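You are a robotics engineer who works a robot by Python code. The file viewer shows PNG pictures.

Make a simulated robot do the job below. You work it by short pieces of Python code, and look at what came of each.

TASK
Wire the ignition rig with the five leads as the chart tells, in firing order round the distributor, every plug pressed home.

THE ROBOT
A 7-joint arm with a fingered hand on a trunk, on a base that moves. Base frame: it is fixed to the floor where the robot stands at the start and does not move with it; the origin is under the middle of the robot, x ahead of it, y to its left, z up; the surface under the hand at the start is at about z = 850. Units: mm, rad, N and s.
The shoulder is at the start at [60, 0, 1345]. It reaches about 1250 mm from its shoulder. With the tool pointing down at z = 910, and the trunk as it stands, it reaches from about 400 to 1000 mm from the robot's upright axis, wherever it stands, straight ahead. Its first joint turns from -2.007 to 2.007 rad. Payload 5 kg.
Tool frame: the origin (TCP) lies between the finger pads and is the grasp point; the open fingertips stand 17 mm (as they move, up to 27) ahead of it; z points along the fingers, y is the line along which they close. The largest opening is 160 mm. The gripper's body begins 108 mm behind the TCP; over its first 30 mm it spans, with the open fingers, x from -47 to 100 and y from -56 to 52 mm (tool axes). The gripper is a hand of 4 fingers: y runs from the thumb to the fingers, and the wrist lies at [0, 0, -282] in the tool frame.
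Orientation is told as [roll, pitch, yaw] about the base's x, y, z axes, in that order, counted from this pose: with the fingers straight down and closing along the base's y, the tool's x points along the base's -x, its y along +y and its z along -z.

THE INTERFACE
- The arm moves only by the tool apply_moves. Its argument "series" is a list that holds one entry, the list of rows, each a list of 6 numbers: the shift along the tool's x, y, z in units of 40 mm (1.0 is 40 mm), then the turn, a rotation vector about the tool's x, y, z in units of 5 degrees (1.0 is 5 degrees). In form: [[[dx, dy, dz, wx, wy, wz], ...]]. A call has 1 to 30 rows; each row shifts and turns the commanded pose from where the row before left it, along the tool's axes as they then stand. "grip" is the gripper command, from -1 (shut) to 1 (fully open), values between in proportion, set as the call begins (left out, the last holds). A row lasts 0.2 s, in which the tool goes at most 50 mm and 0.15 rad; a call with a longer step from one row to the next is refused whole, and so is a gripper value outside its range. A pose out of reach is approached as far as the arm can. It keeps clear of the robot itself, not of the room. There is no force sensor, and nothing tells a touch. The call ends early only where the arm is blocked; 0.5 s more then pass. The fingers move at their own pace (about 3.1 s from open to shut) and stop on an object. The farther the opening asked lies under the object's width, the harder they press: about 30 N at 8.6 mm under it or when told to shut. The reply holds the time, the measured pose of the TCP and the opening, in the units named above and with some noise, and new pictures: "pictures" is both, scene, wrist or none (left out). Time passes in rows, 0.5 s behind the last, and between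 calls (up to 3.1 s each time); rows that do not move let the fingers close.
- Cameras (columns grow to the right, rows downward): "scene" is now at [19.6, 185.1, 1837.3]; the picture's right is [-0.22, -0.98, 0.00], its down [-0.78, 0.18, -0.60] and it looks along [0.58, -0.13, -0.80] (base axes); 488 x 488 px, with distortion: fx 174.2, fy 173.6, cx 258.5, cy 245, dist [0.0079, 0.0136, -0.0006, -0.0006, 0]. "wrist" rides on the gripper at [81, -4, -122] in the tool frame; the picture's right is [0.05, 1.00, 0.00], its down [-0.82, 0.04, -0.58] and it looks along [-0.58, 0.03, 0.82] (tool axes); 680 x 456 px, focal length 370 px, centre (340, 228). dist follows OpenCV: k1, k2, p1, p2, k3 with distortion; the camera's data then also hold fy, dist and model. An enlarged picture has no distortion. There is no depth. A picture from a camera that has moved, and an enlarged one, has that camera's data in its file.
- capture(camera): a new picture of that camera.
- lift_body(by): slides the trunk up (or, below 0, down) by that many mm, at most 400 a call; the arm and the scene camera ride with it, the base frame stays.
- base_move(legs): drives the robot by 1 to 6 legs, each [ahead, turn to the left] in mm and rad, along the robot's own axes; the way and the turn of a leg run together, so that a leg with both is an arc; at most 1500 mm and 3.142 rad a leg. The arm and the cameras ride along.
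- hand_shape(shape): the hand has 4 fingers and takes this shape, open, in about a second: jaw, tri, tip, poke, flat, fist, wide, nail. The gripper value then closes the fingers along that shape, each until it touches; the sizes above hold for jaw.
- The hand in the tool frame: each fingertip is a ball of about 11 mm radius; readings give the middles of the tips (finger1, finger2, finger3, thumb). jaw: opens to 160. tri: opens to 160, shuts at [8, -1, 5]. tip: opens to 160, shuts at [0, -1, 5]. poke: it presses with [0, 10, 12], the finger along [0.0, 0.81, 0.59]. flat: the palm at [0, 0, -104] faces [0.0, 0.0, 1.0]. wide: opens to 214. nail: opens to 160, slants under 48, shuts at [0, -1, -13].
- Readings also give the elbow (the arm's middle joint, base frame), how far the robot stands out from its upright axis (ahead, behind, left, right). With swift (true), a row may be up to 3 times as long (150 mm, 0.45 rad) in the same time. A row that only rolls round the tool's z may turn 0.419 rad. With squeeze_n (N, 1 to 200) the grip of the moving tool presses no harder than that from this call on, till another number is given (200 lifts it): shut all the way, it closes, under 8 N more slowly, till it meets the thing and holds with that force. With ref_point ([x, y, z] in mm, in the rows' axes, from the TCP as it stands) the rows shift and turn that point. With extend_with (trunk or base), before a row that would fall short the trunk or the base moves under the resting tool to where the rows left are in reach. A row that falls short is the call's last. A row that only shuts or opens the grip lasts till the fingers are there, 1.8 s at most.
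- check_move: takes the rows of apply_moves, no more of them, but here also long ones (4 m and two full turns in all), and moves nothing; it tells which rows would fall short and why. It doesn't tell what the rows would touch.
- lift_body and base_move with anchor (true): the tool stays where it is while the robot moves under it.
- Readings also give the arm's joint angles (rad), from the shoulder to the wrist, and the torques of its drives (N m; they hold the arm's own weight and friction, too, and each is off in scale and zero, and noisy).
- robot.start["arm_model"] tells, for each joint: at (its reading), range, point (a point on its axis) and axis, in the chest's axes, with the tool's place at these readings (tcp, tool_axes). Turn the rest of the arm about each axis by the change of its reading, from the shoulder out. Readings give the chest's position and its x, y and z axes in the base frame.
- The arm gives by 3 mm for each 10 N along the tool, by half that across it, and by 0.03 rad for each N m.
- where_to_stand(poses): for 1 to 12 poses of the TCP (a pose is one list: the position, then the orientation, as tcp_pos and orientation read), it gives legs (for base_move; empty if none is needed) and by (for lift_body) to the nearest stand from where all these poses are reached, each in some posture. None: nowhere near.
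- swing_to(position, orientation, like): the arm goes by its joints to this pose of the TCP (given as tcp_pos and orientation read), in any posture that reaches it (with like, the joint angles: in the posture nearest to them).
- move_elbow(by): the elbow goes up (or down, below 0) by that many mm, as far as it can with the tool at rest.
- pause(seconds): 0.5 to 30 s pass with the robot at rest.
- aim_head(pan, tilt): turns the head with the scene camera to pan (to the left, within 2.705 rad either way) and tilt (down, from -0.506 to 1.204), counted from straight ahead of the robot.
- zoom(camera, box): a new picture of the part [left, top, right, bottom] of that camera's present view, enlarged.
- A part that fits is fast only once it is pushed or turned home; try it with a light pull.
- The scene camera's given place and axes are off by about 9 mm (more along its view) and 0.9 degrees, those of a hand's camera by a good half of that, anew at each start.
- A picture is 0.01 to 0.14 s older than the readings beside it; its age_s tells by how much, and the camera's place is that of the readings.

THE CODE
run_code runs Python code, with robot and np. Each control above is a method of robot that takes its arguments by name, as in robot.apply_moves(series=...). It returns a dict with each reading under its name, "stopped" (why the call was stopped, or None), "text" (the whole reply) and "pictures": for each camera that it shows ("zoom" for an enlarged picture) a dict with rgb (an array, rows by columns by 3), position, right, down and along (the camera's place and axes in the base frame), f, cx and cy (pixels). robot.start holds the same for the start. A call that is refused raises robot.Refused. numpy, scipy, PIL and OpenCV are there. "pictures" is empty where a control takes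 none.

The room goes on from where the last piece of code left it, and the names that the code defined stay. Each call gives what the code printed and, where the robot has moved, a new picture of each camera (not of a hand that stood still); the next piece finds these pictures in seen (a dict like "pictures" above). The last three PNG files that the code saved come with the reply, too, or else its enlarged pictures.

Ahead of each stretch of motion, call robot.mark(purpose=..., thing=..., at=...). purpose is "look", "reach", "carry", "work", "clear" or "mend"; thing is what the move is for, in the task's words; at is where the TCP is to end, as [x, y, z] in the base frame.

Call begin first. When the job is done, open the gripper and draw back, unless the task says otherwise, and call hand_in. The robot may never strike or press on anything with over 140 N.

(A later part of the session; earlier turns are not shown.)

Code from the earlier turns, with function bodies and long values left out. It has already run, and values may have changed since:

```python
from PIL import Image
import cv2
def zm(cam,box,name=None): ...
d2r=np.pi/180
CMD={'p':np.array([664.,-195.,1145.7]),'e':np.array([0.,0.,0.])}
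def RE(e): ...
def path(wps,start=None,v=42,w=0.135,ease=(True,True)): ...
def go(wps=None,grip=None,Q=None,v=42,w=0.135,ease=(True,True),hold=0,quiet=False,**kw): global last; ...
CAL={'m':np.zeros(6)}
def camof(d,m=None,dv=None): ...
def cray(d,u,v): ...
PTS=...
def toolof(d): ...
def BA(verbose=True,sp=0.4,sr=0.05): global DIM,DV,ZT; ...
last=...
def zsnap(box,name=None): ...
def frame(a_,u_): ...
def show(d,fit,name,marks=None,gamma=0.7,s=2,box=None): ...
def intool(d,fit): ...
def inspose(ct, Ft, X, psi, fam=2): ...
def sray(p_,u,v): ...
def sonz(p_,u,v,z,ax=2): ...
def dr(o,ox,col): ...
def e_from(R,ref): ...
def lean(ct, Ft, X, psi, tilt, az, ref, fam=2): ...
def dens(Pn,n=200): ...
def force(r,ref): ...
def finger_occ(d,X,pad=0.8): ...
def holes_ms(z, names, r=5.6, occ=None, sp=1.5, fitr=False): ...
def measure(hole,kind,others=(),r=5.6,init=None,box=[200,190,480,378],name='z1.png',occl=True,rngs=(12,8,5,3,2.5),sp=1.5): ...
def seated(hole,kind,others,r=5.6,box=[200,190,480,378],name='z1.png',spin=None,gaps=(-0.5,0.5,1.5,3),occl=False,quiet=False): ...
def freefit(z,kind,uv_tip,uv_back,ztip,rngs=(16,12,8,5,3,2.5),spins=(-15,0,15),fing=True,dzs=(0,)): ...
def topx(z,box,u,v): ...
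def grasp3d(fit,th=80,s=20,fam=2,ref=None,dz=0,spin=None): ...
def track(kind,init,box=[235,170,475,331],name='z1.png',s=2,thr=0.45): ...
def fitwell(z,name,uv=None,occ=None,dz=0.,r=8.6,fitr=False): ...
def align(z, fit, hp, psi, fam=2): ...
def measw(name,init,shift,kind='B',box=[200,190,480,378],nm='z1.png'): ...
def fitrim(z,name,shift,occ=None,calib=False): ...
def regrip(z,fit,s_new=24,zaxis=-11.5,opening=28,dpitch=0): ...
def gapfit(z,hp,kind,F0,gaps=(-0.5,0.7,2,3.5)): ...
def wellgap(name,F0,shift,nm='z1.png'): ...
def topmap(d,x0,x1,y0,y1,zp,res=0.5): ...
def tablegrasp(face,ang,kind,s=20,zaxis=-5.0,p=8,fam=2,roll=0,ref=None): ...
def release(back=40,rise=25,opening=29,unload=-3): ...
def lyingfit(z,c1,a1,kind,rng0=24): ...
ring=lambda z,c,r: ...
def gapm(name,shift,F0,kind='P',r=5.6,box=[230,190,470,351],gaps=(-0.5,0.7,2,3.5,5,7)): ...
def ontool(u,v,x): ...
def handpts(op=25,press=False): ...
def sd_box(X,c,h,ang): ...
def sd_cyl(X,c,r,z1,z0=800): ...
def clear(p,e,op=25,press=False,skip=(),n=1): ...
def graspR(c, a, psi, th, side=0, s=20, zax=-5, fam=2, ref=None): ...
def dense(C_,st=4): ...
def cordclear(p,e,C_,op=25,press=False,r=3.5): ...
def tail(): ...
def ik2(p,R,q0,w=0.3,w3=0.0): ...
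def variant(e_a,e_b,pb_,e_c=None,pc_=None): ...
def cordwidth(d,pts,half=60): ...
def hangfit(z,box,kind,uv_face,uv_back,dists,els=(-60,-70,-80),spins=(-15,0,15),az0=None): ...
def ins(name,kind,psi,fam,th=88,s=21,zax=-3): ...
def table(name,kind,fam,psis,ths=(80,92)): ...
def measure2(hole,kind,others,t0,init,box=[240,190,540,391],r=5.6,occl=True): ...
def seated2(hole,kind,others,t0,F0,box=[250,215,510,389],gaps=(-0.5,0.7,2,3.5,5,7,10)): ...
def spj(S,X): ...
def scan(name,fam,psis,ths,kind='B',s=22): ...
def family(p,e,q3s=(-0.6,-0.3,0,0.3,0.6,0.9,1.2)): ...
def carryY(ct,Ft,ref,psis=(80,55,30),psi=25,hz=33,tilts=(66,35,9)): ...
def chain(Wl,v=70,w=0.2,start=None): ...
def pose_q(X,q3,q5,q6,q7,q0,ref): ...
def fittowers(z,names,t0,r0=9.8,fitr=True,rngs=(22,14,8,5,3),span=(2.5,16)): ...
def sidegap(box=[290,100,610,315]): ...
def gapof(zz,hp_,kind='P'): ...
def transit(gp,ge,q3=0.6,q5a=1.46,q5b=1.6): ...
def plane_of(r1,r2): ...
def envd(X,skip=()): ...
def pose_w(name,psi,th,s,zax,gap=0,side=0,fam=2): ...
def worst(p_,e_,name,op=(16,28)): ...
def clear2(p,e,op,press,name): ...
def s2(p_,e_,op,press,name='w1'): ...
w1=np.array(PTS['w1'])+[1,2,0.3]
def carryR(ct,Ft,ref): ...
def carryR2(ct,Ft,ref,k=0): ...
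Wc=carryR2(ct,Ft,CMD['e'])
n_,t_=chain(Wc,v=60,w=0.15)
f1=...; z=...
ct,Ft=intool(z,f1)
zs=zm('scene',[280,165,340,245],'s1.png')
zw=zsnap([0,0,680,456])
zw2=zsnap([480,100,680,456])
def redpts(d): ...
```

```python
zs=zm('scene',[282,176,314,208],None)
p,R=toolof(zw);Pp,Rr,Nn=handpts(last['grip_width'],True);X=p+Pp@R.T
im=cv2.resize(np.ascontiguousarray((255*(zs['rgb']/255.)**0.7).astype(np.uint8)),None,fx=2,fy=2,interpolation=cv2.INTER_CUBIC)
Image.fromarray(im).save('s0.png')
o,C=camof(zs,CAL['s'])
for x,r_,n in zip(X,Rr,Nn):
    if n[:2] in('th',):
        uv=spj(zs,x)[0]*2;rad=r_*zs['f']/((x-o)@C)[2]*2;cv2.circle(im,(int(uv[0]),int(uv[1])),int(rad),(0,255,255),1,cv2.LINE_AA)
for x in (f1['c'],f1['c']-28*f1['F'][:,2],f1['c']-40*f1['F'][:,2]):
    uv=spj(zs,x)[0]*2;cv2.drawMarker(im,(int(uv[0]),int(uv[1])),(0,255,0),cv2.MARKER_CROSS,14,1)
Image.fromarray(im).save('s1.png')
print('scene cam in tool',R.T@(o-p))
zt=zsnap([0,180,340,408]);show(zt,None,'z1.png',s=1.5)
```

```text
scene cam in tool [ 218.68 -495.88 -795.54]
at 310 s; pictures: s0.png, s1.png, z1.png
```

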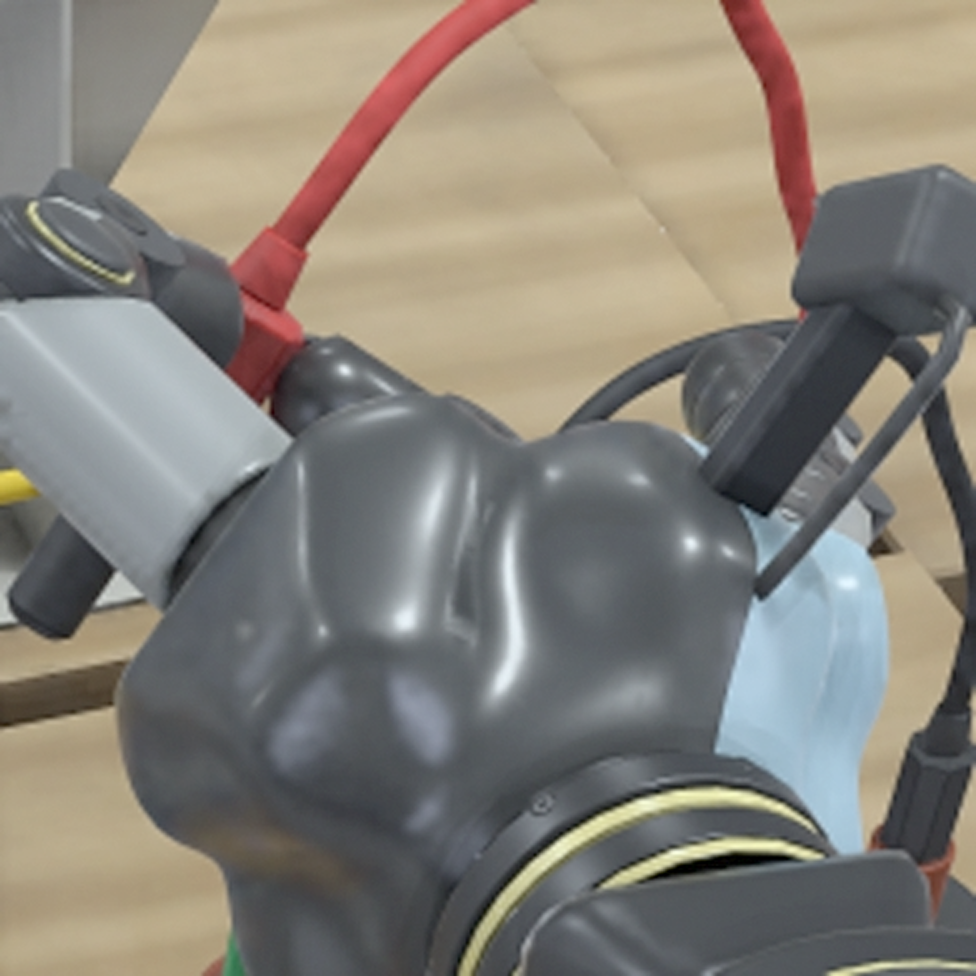

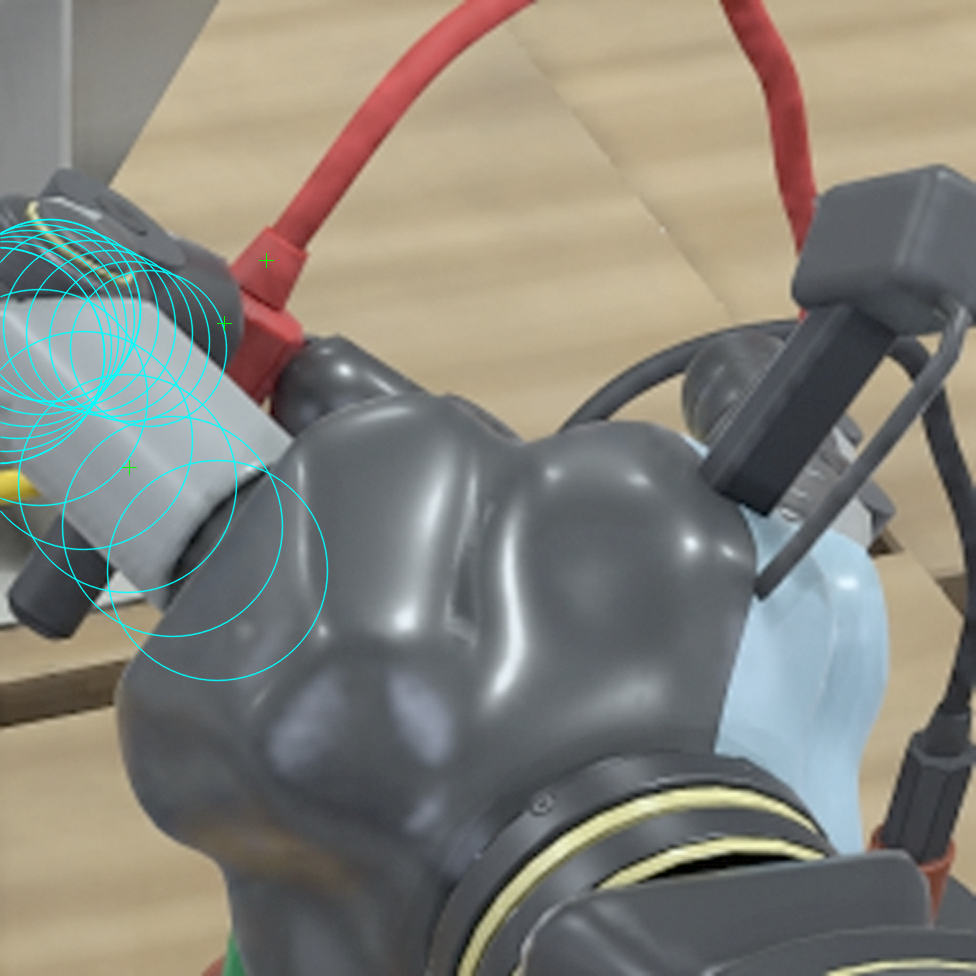

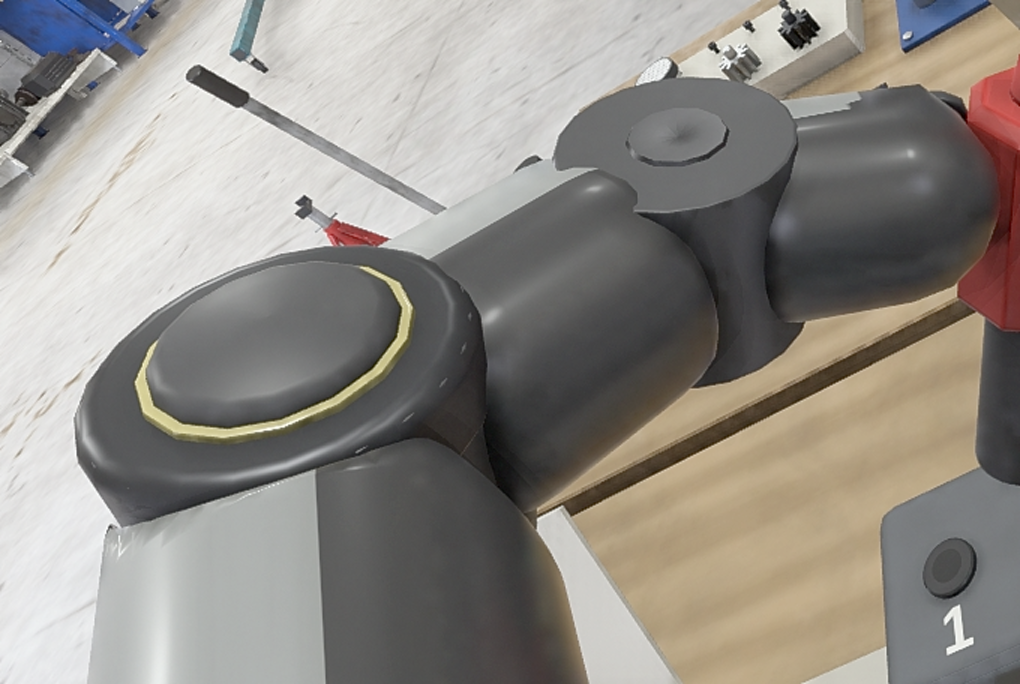

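```python
tipm=spj(zs,f1['c']+35*f1['F'][:,2])[0]*2;relm=spj(zs,f1['c']-40*f1['F'][:,2])[0]*2;print(tipm,relm)
dd=0.5*((np.array([40,610])-tipm)+(np.array([288,241])-relm));print('offset',np.array([40,610])-tipm,np.array([288,241])-relm)
def tri(uw,us):
    o1,x1=cray(zt,uw[0]/1.5,uw[1]/1.5);o2,x2=sray(zs,(us[0]-dd[0])/2,(us[1]-dd[1])/2);x2=x2/np.linalg.norm(x2)
    t=np.linalg.lstsq(np.c_[x1,-x2],o2-o1,rcond=None)[0];A=o1+x1*t[0];B=o2+x2*t[1];return R.T@(A-p),np.linalg.norm(A-B)
print('ring',tri((273,354),(80,243)));print('distal joint',tri((677,138),(128,212)))
for h in (12,14,16,18):
    out=[]
    for uw in [(273,354),(137,385),(412,318),(76,420),(82,460),(100,370),(105,530),(90,680),(677,138),(553,160)]:
        o1,x1=cray(zt,uw[0]/1.5,uw[1]/1.5);o1=R.T@(o1-p);x1=R.T@x1;out.append(np.round((o1+x1*(h-o1[0])/x1[0])[1:]).tolist())
    print(h,out)
```

```text
[ 13.98 641.42] [266.12 260.32]
offset [ 26.02 -31.42] [ 21.88 -19.32]
ring (array([ 16.01, -66.93, -56.16]), np.float64(0.07587805077590629))
distal joint (array([ 14.58, -43.01, -21.88]), np.float64(0.08302968246422192))
12 [[-70.0, -52.0], [-79.0, -56.0], [-61.0, -48.0], [-82.0, -60.0], [-78.0, -64.0], [-83.0, -55.0], [-73.0, -70.0], [-67.0, -81.0], [-44.0, -18.0], [-56.0, -23.0]]
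14 [[-69.0, -54.0], [-77.0, -58.0], [-59.0, -50.0], [-80.0, -62.0], [-77.0, -66.0], [-81.0, -57.0], [-71.0, -71.0], [-65.0, -82.0], [-43.0, -21.0], [-55.0, -26.0]]
16 [[-67.0, -56.0], [-75.0, -60.0], [-58.0, -52.0], [-78.0, -63.0], [-75.0, -67.0], [-79.0, -58.0], [-69.0, -73.0], [-63.0, -83.0], [-42.0, -24.0], [-54.0, -29.0]]
18 [[-65.0, -58.0], [-73.0, -62.0], [-56.0, -54.0], [-76.0, -65.0], [-73.0, -69.0], [-77.0, -60.0], [-68.0, -74.0], [-62.0, -84.0], [-41.0, -27.0], [-52.0, -31.0]]
at 310 s; pictures: none, as the robot has not moved
```

```python
_handpts=handpts
def handpts(op=25,press=False):
    Pp,Rr,Nn=_handpts(op,press);keep=np.array([not n in('th1','th2') for n in Nn]);Pp,Rr=list(Pp[keep]),list(Rr[keep]);Nn=[n for n,k in zip(Nn,keep) if k]
    d=(op-11)/2;A=np.array([0,-43-d*0.85,-21-d*0.3]);B=np.array([0,-67-d*0.4,-56]);C_=np.array([0,-40,-102.])
    for sx in (-7,0,7):
        for f in np.linspace(0,1,7):
            Pp.append(A*(1-f)+B*f+[sx,0,0]);Rr.append(12.5+1.5*(f==1));Nn.append('th1')
            Pp.append(B*(1-f)+C_*f+[sx,0,0]);Rr.append(12.5+1.5*(f==0));Nn.append('th2')
    return np.array(Pp),np.array(Rr),Nn
print(PTS['w1'],PTS['w2'],w1)
for th in (85,95):
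  for psi in (-8,-11,-14):
    print(th,psi,[ (g,clear2(*pose_w('w1',psi,th,22,-0.5,gap=g),12,True,'w1')[0]) for g in (54,44,36,22)])
W=[];ref=CMD['e']
for X,ps,tilt,az in [((815,5,1150),-10,16,-108),(w1+[-25,-16,62],-11,0,-108)]:
    p_,e_=lean(ct,Ft,np.array(X,float),ps,tilt,az,ref);ref=e_;W.append((p_,e_));print(p_,e_)
st=CMD;print(chain(W,v=40,w=0.13));Qa=path(W,v=34,w=0.12)
for q in Qa: print(np.round(q),clear2(q[:3],q[3:],12,True,'w1'))
```

```text
[909.26  93.61 948.82] [913.99  13.22 948.82] [910.26  95.61 949.12]
85 -8 [(54, (0.2, 'chart', 'th2')), (44, (2.2, 'plug_w2', 'sp-300')), (36, (-0.3, 'plug_w2', 'sp-300')), (22, (-0.3, 'plug_w2', 'sp-300'))]
85 -11 [(54, (0.4, 'chart', 'th2')), (44, (2.5, 'chart', 'th2')), (36, (3.1, 'plug_w2', 'sp-300')), (22, (3.1, 'plug_w2', 'sp-300'))]
85 -14 [(54, (-0.3, 'chart', 'th2')), (44, (0.4, 'chart', 'th2')), (36, (1.8, 'chart', 'th2')), (22, (3.6, 'chart', 'th2'))]
95 -8 [(54, (2.5, 'chart', 'th2')), (44, (0.8, 'plug_w2', 'sp-300')), (36, (-2.9, 'plug_w2', 'sp-300')), (22, (-2.9, 'plug_w2', 'sp-300'))]
95 -11 [(54, (2.0, 'chart', 'th2')), (44, (2.8, 'plug_w2', 'sp-300')), (36, (-0.1, 'plug_w2', 'sp-300')), (22, (-0.1, 'plug_w2', 'sp-300'))]
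95 -14 [(54, (0.1, 'chart', 'th2')), (44, (1.6, 'chart', 'th2')), (36, (2.7, 'chart', 'th2')), (22, (3.3, 'plug_w2', 'sp-300'))]
[ 813.35   -1.97 1171.13] [-189.73   97.75  -14.62]
[ 885.47   78.44 1033.4 ] [-191.     95.48    1.22]
(10, 'every row is in reach')
[ 738. -125. 1300. -187.   83.  -31.] ((287.2, 'plug_left', 'sp-300'), (243, 'left'))
[ 746. -109. 1287. -187.   86.  -29.] ((276.9, 'plug_left', 'sp-300'), (228, 'w4'))
[ 758.  -88. 1267. -188.   89.  -27.] ((255.4, 'plug_w4', 'sp-300'), (207, 'w4'))
[ 770.  -67. 1247. -188.   92.  -24.] ((234.3, 'plug_w4', 'sp-300'), (186, 'w4'))
[ 782.  -47. 1226. -189.   95.  -21.] ((214.1, 'plug_w4', 'sp-300'), (167, 'w4'))
[ 795.  -28. 1204. -189.   97.  -19.] ((193.1, 'plug_w3', 'sp-300'), (148, 'w3'))
[ 807.  -10. 1182. -190.   98.  -16.] ((169.0, 'plug_w3', 'sp-300'), (125, 'w3'))
[ 820.    7. 1159. -190.   98.  -13.] ((143.7, 'chart', 'th2'), (103, 'w3'))
[ 833.   23. 1135. -190.   98.  -10.] ((113.7, 'chart', 'th2'), (84, 'w3'))
[ 846.   38. 1111. -190.   98.   -7.] ((84.3, 'chart', 'th2'), (69, 'w3'))
[ 859.   52. 1086. -191.   97.   -5.] ((55.8, 'chart', 'th2'), (59, 'w3'))
[ 872.   66. 1061. -191.   97.   -2.] ((29.3, 'chart', 'th2'), (52, 'w2'))
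[ 881.   74. 1043. -191.   96.    0.] ((14.1, 'chart', 'th2'), (43, 'w2'))
[ 885.   78. 1033. -191.   95.    1.] ((9.2, 'chart', 'th2'), (37, 'w2'))
at 310 s; pictures: scene, wrist
```

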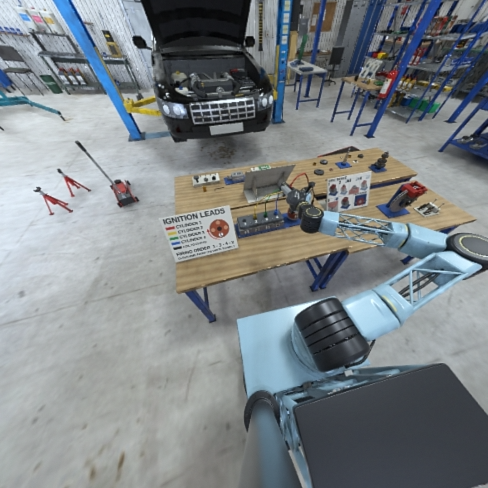

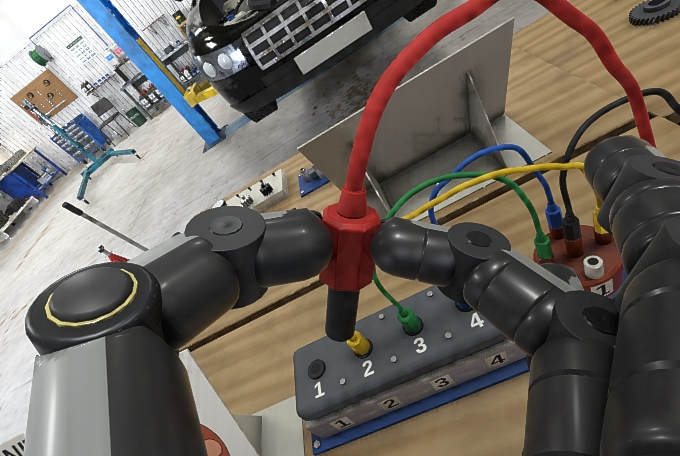

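```python
W[1]=lean(ct,Ft,w1+[-24,-19,58],-11,0,-108,W[0][1])
robot.mark(purpose='carry',thing='red lead, boot to the well of cylinder 1',at=[float(x) for x in W[1][0]])
r=go(W,v=32,w=0.12)
z,f1=track('B',(ct,Ft),box=[225,180,485,354],s=1);print(f1['c'],f1['F'][:,2])
zs=zm('scene',[210,160,330,280],'s1.png')
```

```text
rows 14 t 312.8 tcp [889.0, 73.5, 1029.5] err [ 2.53 -1.94  0.1 ] rot [-0.19 -0.16  0.2 ] w 11.3 
 q [0.667, 1.841, 1.075, 1.799, -0.534, -1.52, 0.38] tq [0.24, -40.93, 12.93, 4.1, -1.71, -1.13, -0.34] 
 tips [-0.1, 17.2, -11.5] [-0.5, -20.0, -12.7] chest [-0.2, -0.8, 1350.2]
in tool: face [-22.1   -1.49  -2.42] tip [-56.93  -2.16  -5.81] theta 95.6 side -1.1 rms 0.26 sd [0.21 0.07 0.18 0.07 0.14 0.32]
 pinch at s=22.2 axis z=-0.3 width 11.3
[ 888.17   74.61 1007.99] [ 0. -0. -1.]
at 313 s; pictures: scene, wrist, z1.png, s1.png
```

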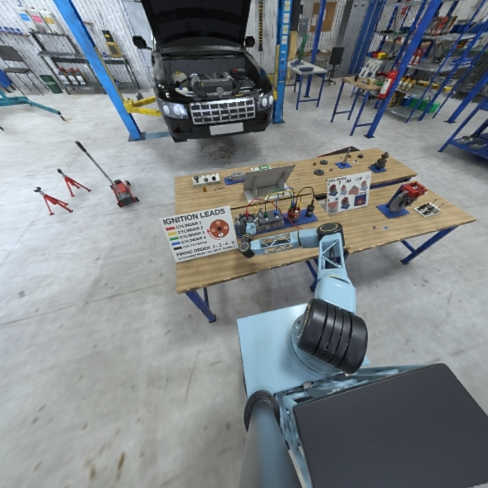

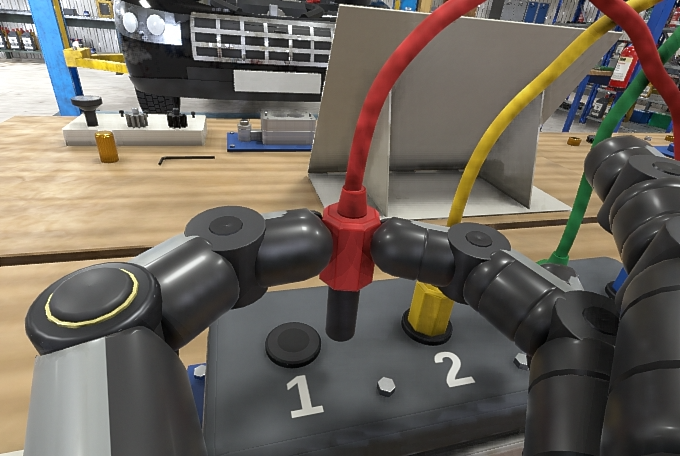

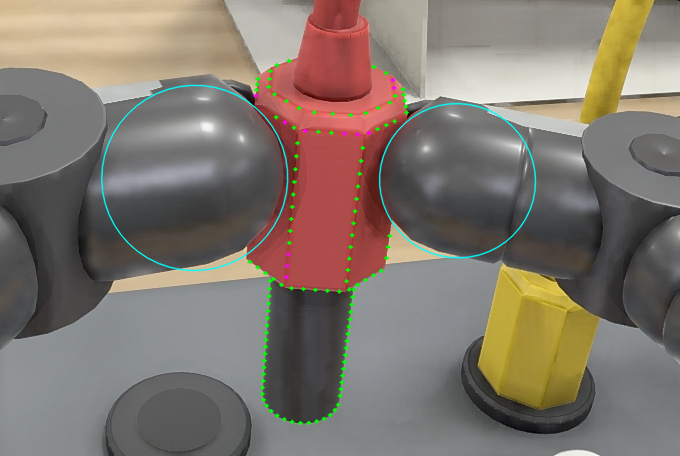

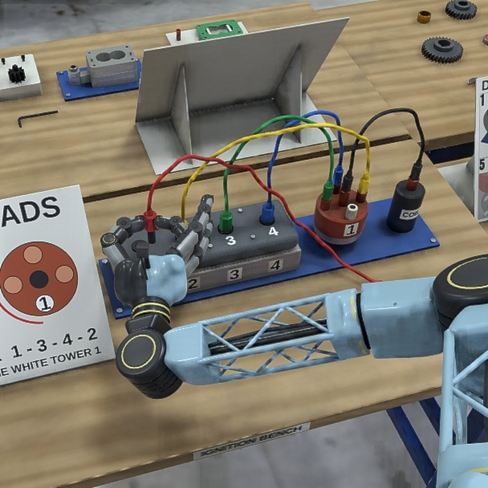

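```python
ct,Ft=intool(z,f1);print(last['elbow'])
z,f1,hp=measw('w1',(ct,Ft),np.array([2.,1,0.3]),box=[220,190,520,391])
print(hp)
h2=fitrim(z,'w2',hp-PTS['w1'],dict(c=np.array(PTS['w2'])+hp-PTS['w1'],F=frame(np.array([0,0,-1.]),np.array([1.,0,0])),kind='B'));print('w2',h2['pos'],h2['pos']-PTS['w2'],h2['rms'])
zs=zm('scene',[222,198,262,238],None)
Image.fromarray(cv2.resize(np.ascontiguousarray((255*(zs['rgb']/255.)**0.8).astype(np.uint8)),None,fx=1.6,fy=1.6,interpolation=cv2.INTER_CUBIC)).save('s1.png')
```

```text
[456.7, -262.9, 1195.5]
in tool: face [-22.13  -1.49  -2.36] tip [-56.96  -2.15  -5.83] theta 95.7 side -1.1 rms 0.28 sd [0.24 0.07 0.21 0.07 0.17 0.37]
rim shift [-0.31  0.52  0.55] rms 0.06 face-hole [-20.73 -19.54  58.59] axis [-0. -0. -1.] tool-cmd [ 1.74 -1.82  0.85]
[908.95  94.13 949.38]
w2 [913.82  13.76 949.33] [-0.17  0.54  0.5 ] 0.07571382813949941
at 313 s; pictures: z1.png, s1.png
```

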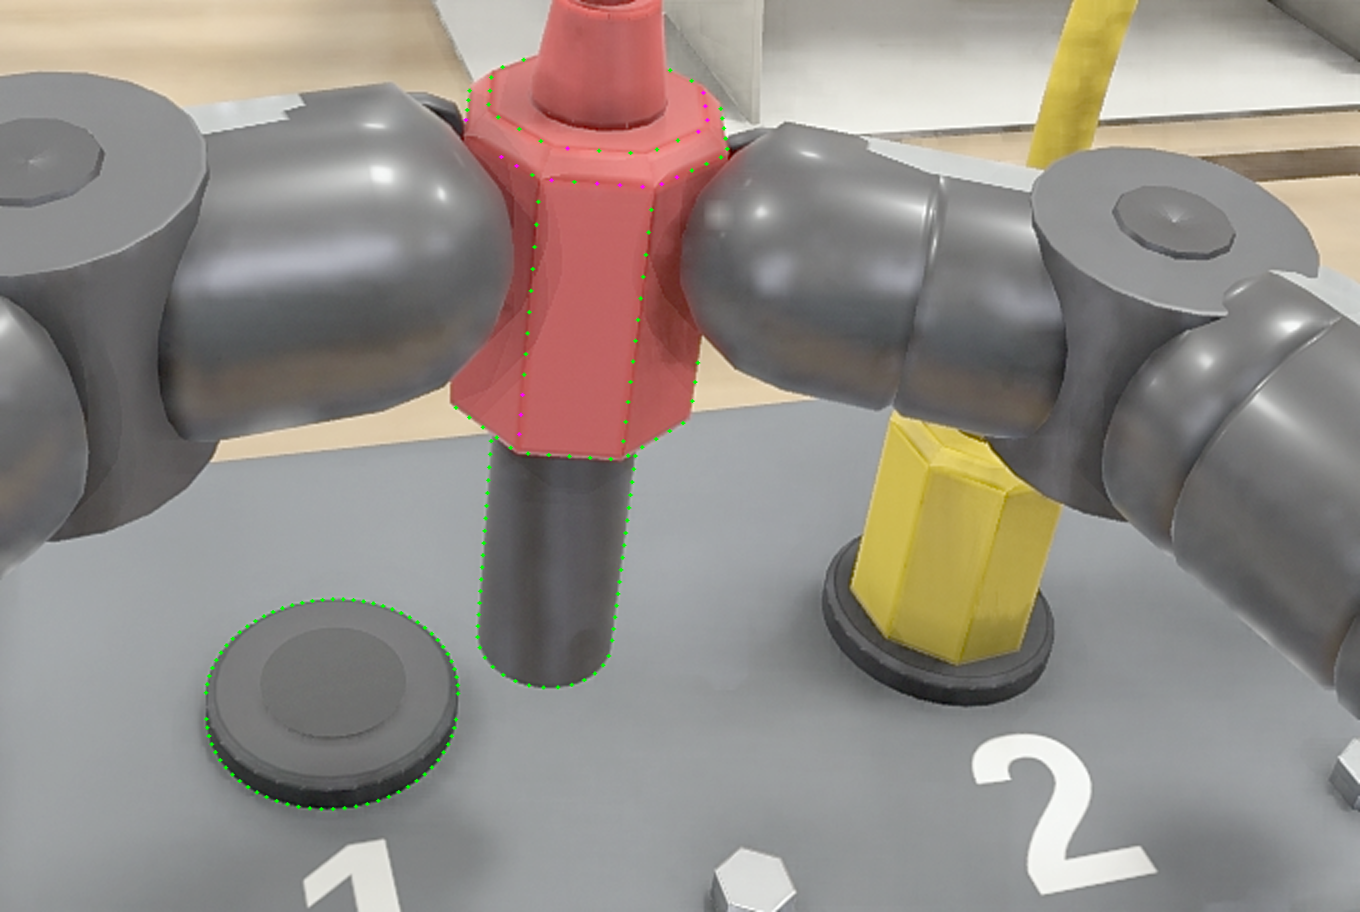

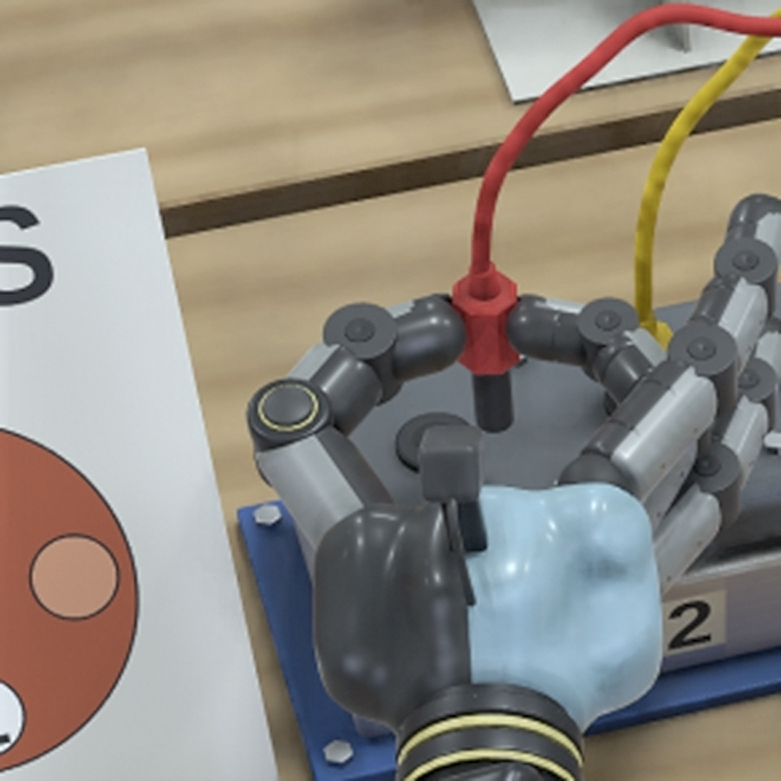

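```python
p,R=toolof(z);s_=1.6
ring=p+R@np.array([16,-67,-56.2]);print('ring',ring,spj(zs,ring)[0]*s_,'seen (288,406)')
print('distal',spj(zs,p+R@np.array([14.6,-43,-21.9]))[0]*s_,'seen (357,329)')
print('boot tip',spj(zs,f1['c']+35*f1['F'][:,2])[0]*s_,'seen (496,420)')
dd=np.array([288,406])-spj(zs,ring)[0]*s_
a0=np.array([742.5,172.5,850.]);a1=np.array([897,181,1116.])
print('edge model',spj(zs,np.array([a1,0.5*(a0+a1),a0*0.7+a1*0.3]))*s_+dd)
im=np.ascontiguousarray(zs['rgb']).astype(float).mean(2)
E_=[]
for v in range(170,770,60):
    row=int(v/s_);u0=int((147+(v-148)*0.208)/s_);seg=im[row,u0-8:u0+9];g=np.abs(np.diff(seg));k=np.argmax(g);u=(u0-8+k+1)
    o,x=sray(zs,u-dd[0]/s_,row+0.5-dd[1]/s_)
    n_=np.cross(a1-a0,[-0.057,1,0]);X=o+x*((a0-o)@n_)/(x@n_);E_.append(X);print(v,round(u*s_),np.round(X,1),'model y',round(172.5+8.5*(X[2]-850)/266,1))
o,x=sray(zs,(147-dd[0])/s_,(148-dd[1])/s_);print('top corner',o+x*((a0-o)@n_)/(x@n_))
```

```text
ring [ 844.35  150.44 1039.06] [283.55 413.26] seen (288,406)
distal [356.2 334.6] seen (357,329)
boot tip [491.6  425.55] seen (496,420)
edge model [[145.72 141.45]
 [240.91 584.3 ]
 [276.23 748.6 ]]
170 150 [ 892.2  181.2 1107.8] model y 180.7
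230 163 [ 882.3  180.7 1090.7] model y 180.2
290 176 [ 872.   180.2 1073. ] model y 179.6
350 189 [ 861.8  179.6 1055.4] model y 179.1
410 202 [ 851.1  179.1 1037.1] model y 178.5
470 213 [ 840.6  179.  1019.1] model y 177.9
530 227 [ 829.6  178.  1000.1] model y 177.3
590 240 [818.8 177.4 981.5] model y 176.7
650 253 [807.5 176.9 962. ] model y 176.1
710 264 [796.4 176.8 942.9] model y 175.5
top corner [ 895.92  180.98 1114.14]
at 313 s; pictures: none, as the robot has not moved
```

```python
ct,Ft=intool(z,f1)
for psi in (-10,-11,-12,-13,-14,-15):
    out=[]
    for g in (44,38,30,22,19):
        p_,e_=inspose(ct,Ft,hp+[0,0,g],psi,2);out.append((g,)+clear2(p_,e_,11.3,True,'w1')[0])
    print(psi,out)
Pp,Rr,Nn=handpts(11.3,True)
p_,e_=inspose(ct,Ft,hp+[0,0,22],-13,2);X=p_+Pp@RE(e_).T;D=envd(X,('w1',))
for k,d in D.items(): i=np.argmin(d-Rr);print(k,round(float((d-Rr)[i]),1),Nn[i])
```

```text
-10 [(44, 3.7, 'chart', 'th2'), (38, 1.3, 'plug_w2', 'sp-300'), (30, 0.1, 'plug_w2', 'sp-300'), (22, 0.1, 'plug_w2', 'sp-300'), (19, 0.1, 'plug_w2', 'sp-300')]
-11 [(44, 3.1, 'chart', 'th2'), (38, 2.2, 'plug_w2', 'sp-300'), (30, 1.1, 'plug_w2', 'sp-300'), (22, 1.1, 'plug_w2', 'sp-300'), (19, 1.1, 'plug_w2', 'sp-300')]
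-12 [(44, 2.7, 'chart', 'th2'), (38, 3.2, 'plug_w2', 'sp-300'), (30, 2.2, 'plug_w2', 'sp-300'), (22, 2.2, 'plug_w2', 'sp-300'), (19, 2.2, 'plug_w2', 'sp-300')]
-13 [(44, 2.4, 'chart', 'th2'), (38, 2.9, 'chart', 'th2'), (30, 3.3, 'plug_w2', 'sp-300'), (22, 3.3, 'plug_w2', 'sp-300'), (19, 2.5, 'engine', 'sp-301')]
-14 [(44, 1.5, 'chart', 'th2'), (38, 2.2, 'chart', 'th2'), (30, 3.6, 'chart', 'th2'), (22, 4.5, 'chart', 'th2'), (19, 2.8, 'engine', 'sp-301')]
-15 [(44, 0.7, 'chart', 'th2'), (38, 1.6, 'chart', 'th2'), (30, 2.6, 'chart', 'th2'), (22, 3.7, 'chart', 'th2'), (19, 3.2, 'engine', 'sp-301')]
bench 48.9 palm2
plate 80.3 palm0
engine 5.5 sp-301
block 39.3 sp-301
dist 233.1 sp-300
coilb 393.9 sp-300
near 273.8 sp-300
right 310.3 sp-300
centre 274.2 sp-300
left 238.2 sp-300
far 279.0 sp-300
coil 414.6 sp-300
plug_far 281.0 sp-300
plug_w4 123.9 sp-300
plug_coil 416.6 sp-300
plug_centre 276.2 sp-300
plug_left 240.2 sp-300
plug_w3 45.6 sp-300
plug_right 312.3 sp-300
plug_w2 3.3 sp-300
chart 5.3 th2
at 313 s; pictures: none, as the robot has not moved
```

```python
P_,E_=align(z,f1,hp,-13);print(P_,E_)
W=[(P_+[-8,-8,44],E_),(P_+[0,0,39],E_)]
Qa=path(W,v=12,w=0.05);off=toolof(z)[0]-CMD['p']
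for q in Qa: print(np.round(q,1),clear2(q[:3]+off,q[3:],11.3,True,'w1'))
r=go(Q=Qa)
z,f1,hp=measw('w1',(ct,Ft),hp-PTS['w1'],box=[220,190,480,364]);print(hp)
zs=zm('scene',[222,198,262,238],'s1.png')
```

```text
[907.13  94.88 970.81] [-193.18   95.51    0.97]
[ 888.5   77.1 1026.4 -191.6   95.5    1.2] ((12.0, 'chart', 'th2'), (36, 'w2'))
[ 892.7   80.9 1021.  -192.6   95.5    1. ] ((8.3, 'chart', 'th2'), (31, 'w2'))
[ 899.5   87.2 1014.5 -193.2   95.5    1. ] ((6.8, 'chart', 'th2'), (23, 'w2'))
[ 904.5   92.2 1011.1 -193.2   95.5    1. ] ((4.2, 'chart', 'th2'), (16, 'w2'))
[ 907.1   94.9 1009.8 -193.2   95.5    1. ] ((2.6, 'chart', 'th2'), (12, 'w2'))
rows 5 t 314.0 tcp [908.0, 94.3, 1008.8] err [ 0.87 -0.58 -1.01] rot [-0.    0.05 -0.07] w 11.3 
 q [0.578, 1.862, 1.082, 1.696, -0.499, -1.552, 0.408] tq [0.44, -42.64, 13.28, 3.79, -1.48, -1.24, -0.3] 
 tips [-0.1, 17.2, -11.5] [-0.5, -20.0, -12.7] chest [1.5, 0.5, 1348.4]
in tool: face [-22.15  -1.5   -2.41] tip [-56.97  -2.21  -5.93] theta 95.8 side -1.2 rms 0.31 sd [0.21 0.08 0.19 0.07 0.15 0.38]
rim shift [ 0.85  1.8  -0.06] rms 0.11 face-hole [-1.55  0.01 38.5 ] axis [-0.  0. -1.] tool-cmd [ 1.44 -0.56 -0.25]
[910.11  95.41 948.76]
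at 314 s; pictures: scene, wrist, z1.png, s1.png
```

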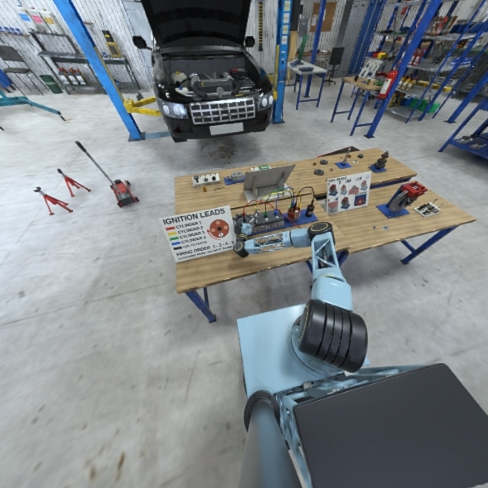

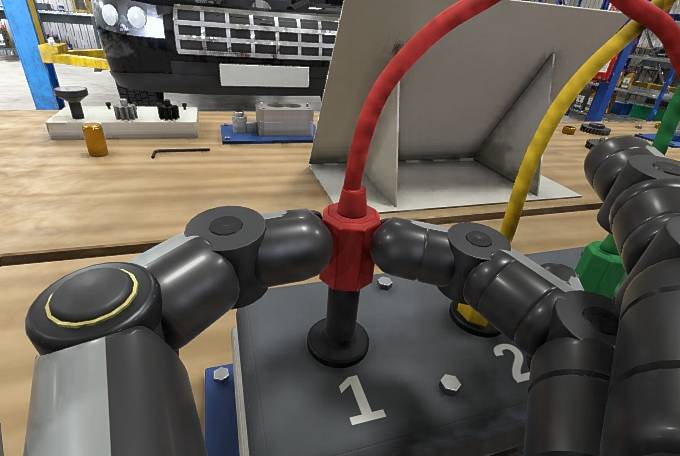

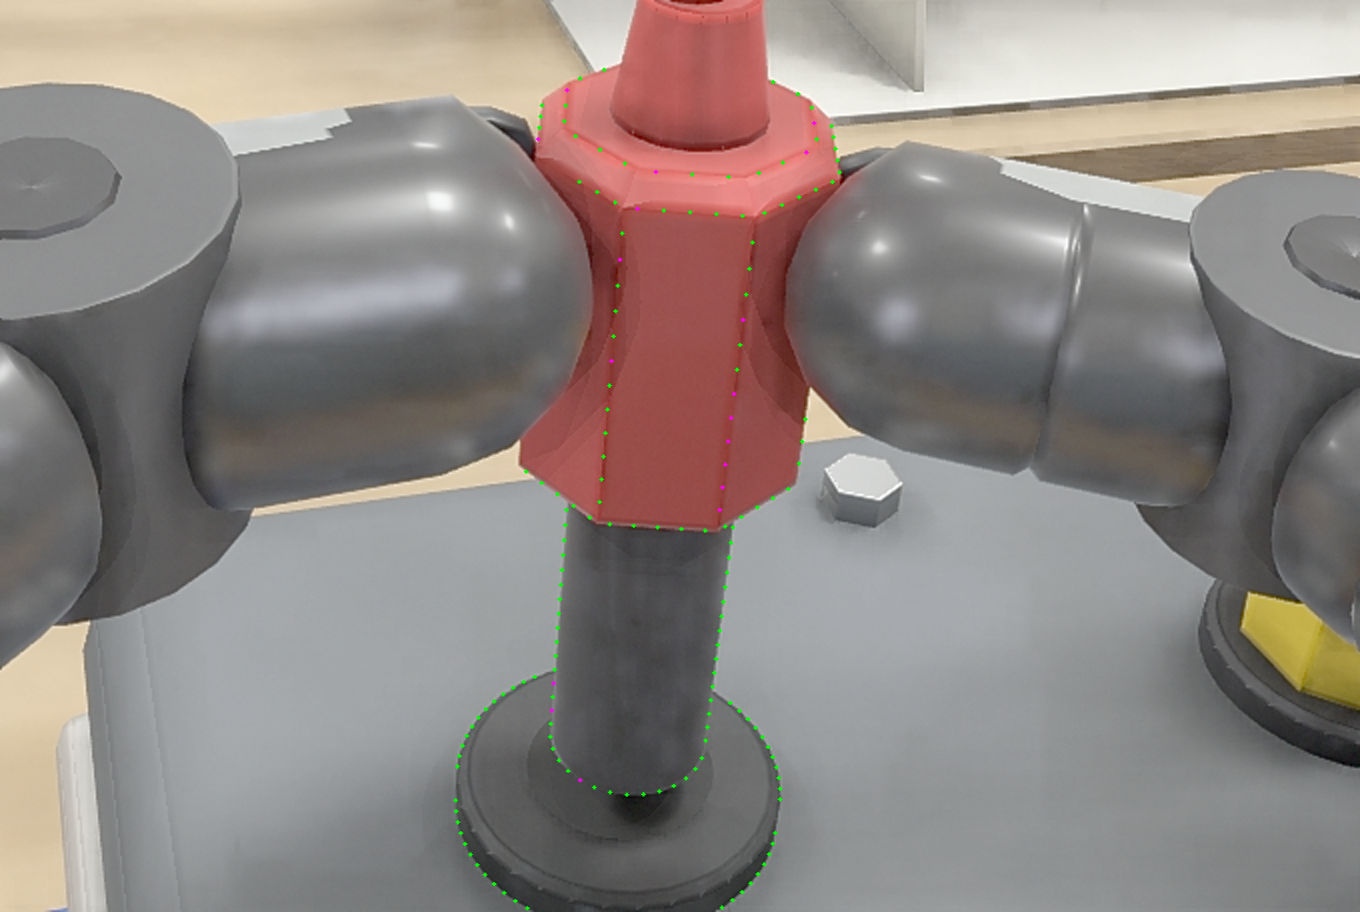

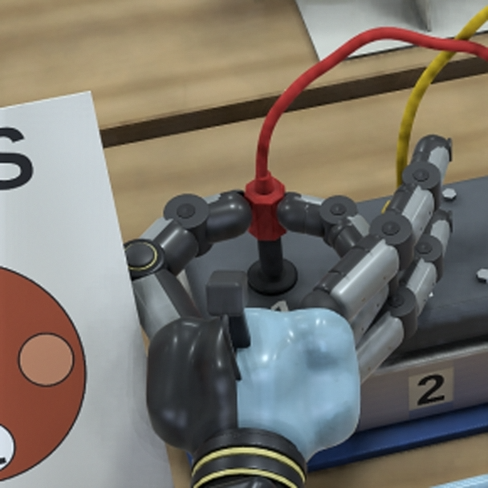

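```python
ct,Ft=intool(z,f1)
z,f1,hp=measw('w1',(ct,Ft),hp-PTS['w1'],box=[205,195,485,383]);print(hp)
tip=f1['c']+35*f1['F'][:,2];print('tip-hole',tip-hp)
```

```text
in tool: face [-22.15  -1.51  -2.4 ] tip [-56.97  -2.22  -5.91] theta 95.7 side -1.2 rms 0.32 sd [0.22 0.08 0.2  0.08 0.16 0.41]
rim shift [ 0.89  1.8  -0.1 ] rms 0.08 face-hole [-1.59  0.03 38.54] axis [-0.  0. -1.] tool-cmd [ 1.44 -0.56 -0.25]
[910.15  95.41 948.72]
tip-hole [-1.71  0.1   3.54]
at 314 s; pictures: z1.png
```

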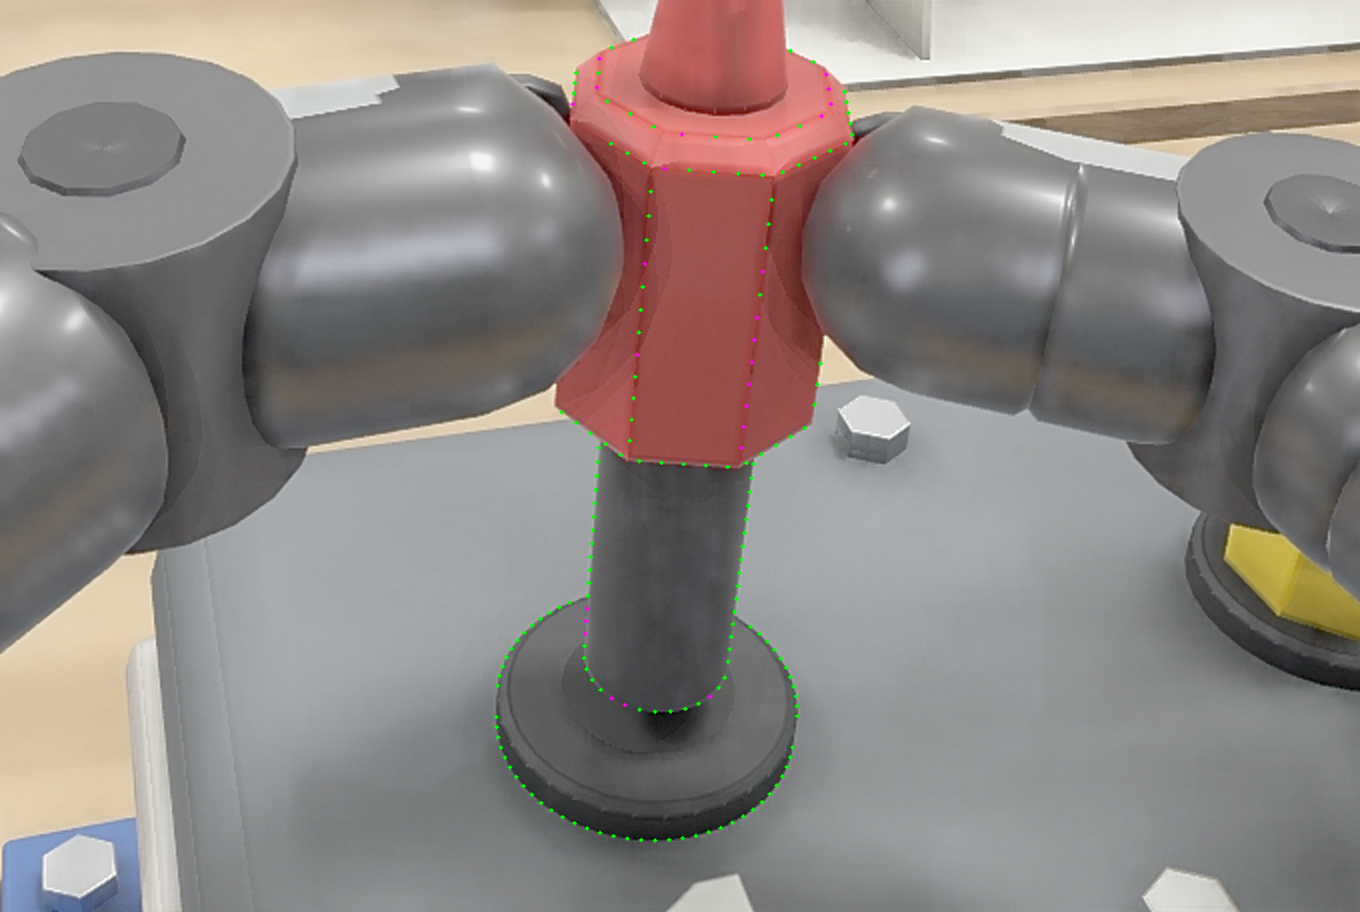

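```python
ref=last;P=CMD['p'].copy();E=CMD['e'].copy();Pc=P+[1.7,-0.1,0]
robot.mark(purpose='work',thing='red lead, press the boot into the well of cylinder 1',at=[float(x) for x in Pc+[0,0,-18.5]])
Qi=[np.r_[Pc+[0,0,-d],E] for d in (0.6,2,4.5,8,12,15.5,18.5)]
r=go(Q=np.array(Qi));print('force',force(r,ref))
z,f1,hp2=measw('w1',(ct,Ft),hp-PTS['w1'],box=[205,185,485,373]);print(hp2)
zs=zm('scene',[222,198,262,238],'s1.png')
```

```text
rows 7 t 315.9 tcp [910.3, 92.4, 992.5] err [ 1.47 -2.38  1.19] rot [-0.06  0.02 -0.07] w 11.3 
 q [0.559, 1.862, 1.051, 1.663, -0.496, -1.555, 0.45] tq [-1.14, -39.79, 11.43, 2.86, -0.73, -0.34, -0.27] 
 tips [-0.1, 17.2, -11.5] [-0.5, -20.0, -12.7] chest [-0.5, 0.0, 1349.9]
force [-2.97 -1.3   4.21]
in tool: face [-21.91  -1.47  -2.67] tip [-56.72  -2.15  -6.22] theta 95.8 side -1.1 rms 0.36 sd [0.23 0.08 0.21 0.13 0.31 0.37]
rim shift [-0.7   0.95 -1.06] rms 0.08 face-hole [-0.18  0.2  22.08] axis [-0.01  0.   -1.  ] tool-cmd [-0.17 -1.17  0.62]
[908.56  94.56 947.76]
at 316 s; pictures: scene, wrist, z1.png, s1.png
```

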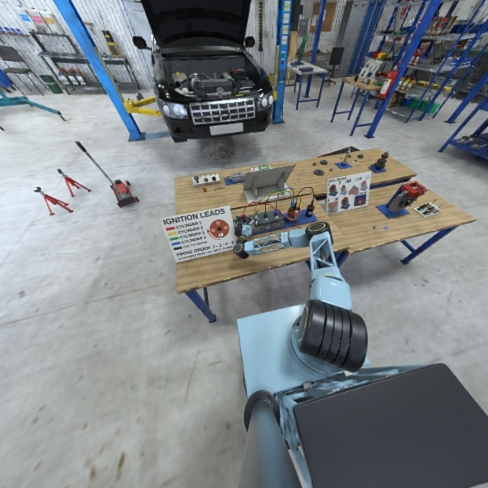

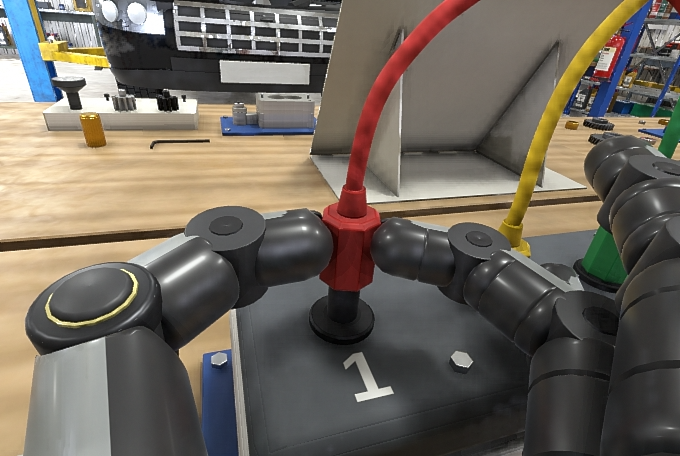

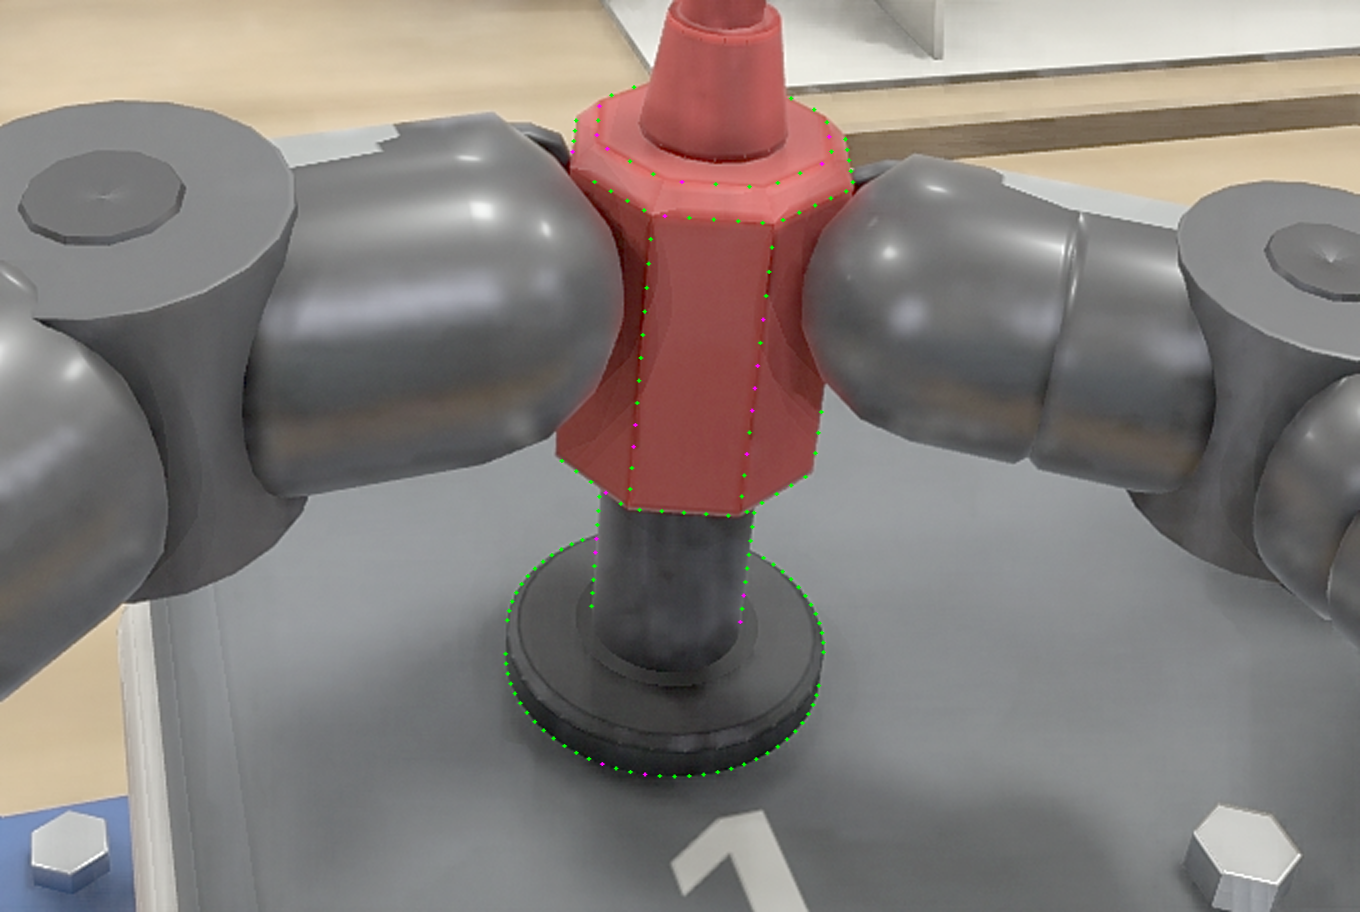

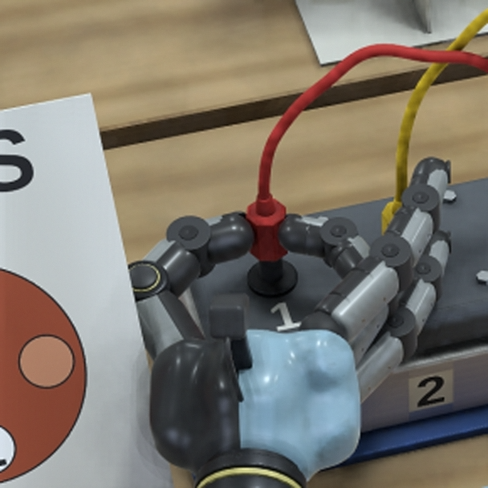

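```python
ct,Ft=intool(z,f1);HP=hp2.copy();print('now',clear2(*toolof(z)[:1],CMD['e'],11.3,True,'w1'))
def pw(psi,th,s,zax,gap,side=0,hole=None):
    a_=np.array([-np.sin(th*d2r)*np.cos(side*d2r),np.sin(side*d2r),np.cos(th*d2r)*np.cos(side*d2r)]);F_=frame(a_,np.array([0,0,-1.]));c_=np.array([0,-1.8,zax])+a_*s
    return inspose(c_,F_,np.array([909.3,94.3,948.8])+[0,0,gap],psi,2)
print('open, gap 19: clearance vs psi')
for th in (95,85,75,65,55,45,35,27):
    zax=np.interp(th,[27,60,95],[-12,-8,-1])
    print(th,[(psi,)+tuple(clear2(*pw(psi,th,23,zax,19),27,False,'w1')[0][k] for k in (0,2)) for psi in (0,-5,-10,-15,-20,-25,-30,-35,-40)])
```

```text
now ((3.4, 'plug_w2', 'sp-300'), (12, 'w2'))
open, gap 19: clearance vs psi
95 [(0, -0.2, 'sp-301'), (-5, 0.9, 'sp-300'), (-10, 2.3, 'sp-300'), (-15, 4.1, 'sp-300'), (-20, -5.8, 'palm0'), (-25, -16.3, 'palm0'), (-30, -26.3, 'palm0'), (-35, -35.2, 'palm0'), (-40, -42.2, 'palm0')]
85 [(0, 6.0, 'sp-300'), (-5, 6.0, 'sp-300'), (-10, 6.0, 'sp-300'), (-15, 3.5, 'th2'), (-20, -0.5, 'th2'), (-25, -7.0, 'palm0'), (-30, -16.2, 'palm0'), (-35, -24.4, 'palm0'), (-40, -31.3, 'palm0')]
75 [(0, 8.4, 'sp-300'), (-5, 8.4, 'sp-300'), (-10, 7.5, 'th2'), (-15, 4.5, 'th2'), (-20, 0.5, 'th2'), (-25, -4.0, 'th2'), (-30, -8.3, 'palm0'), (-35, -16.4, 'palm0'), (-40, -23.6, 'palm0')]
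65 [(0, 11.0, 'sp-300'), (-5, 10.5, 'th2'), (-10, 8.3, 'th2'), (-15, 5.7, 'th2'), (-20, 2.7, 'th2'), (-25, -1.0, 'th2'), (-30, -5.6, 'th2'), (-35, -10.9, 'palm0'), (-40, -18.6, 'palm0')]
55 [(0, 12.5, 'th2'), (-5, 11.3, 'th2'), (-10, 9.8, 'th2'), (-15, 7.9, 'th2'), (-20, 5.6, 'th2'), (-25, 2.4, 'th2'), (-30, -1.2, 'th2'), (-35, -7.0, 'palm0'), (-40, -14.7, 'palm0')]
45 [(0, 13.6, 'th2'), (-5, 13.0, 'th2'), (-10, 12.1, 'th2'), (-15, 10.9, 'th2'), (-20, 9.4, 'th2'), (-25, 7.1, 'th2'), (-30, 3.6, 'palm0'), (-35, -3.6, 'palm0'), (-40, -10.9, 'palm0')]
35 [(0, 15.8, 'th2'), (-5, 15.8, 'th2'), (-10, 15.5, 'th2'), (-15, 15.1, 'th2'), (-20, 14.5, 'th2'), (-25, 12.6, 'palm0'), (-30, 6.5, 'palm0'), (-35, 0.4, 'palm0'), (-40, -5.7, 'palm0')]
27 [(0, 16.0, 'f21'), (-5, 18.0, 'f20'), (-10, 19.2, 'th2'), (-15, 19.4, 'th2'), (-20, 19.5, 'th2'), (-25, 14.7, 'palm0'), (-30, 9.8, 'palm0'), (-35, 4.9, 'palm0'), (-40, 0.1, 'palm0')]
at 316 s; pictures: none, as the robot has not moved
```

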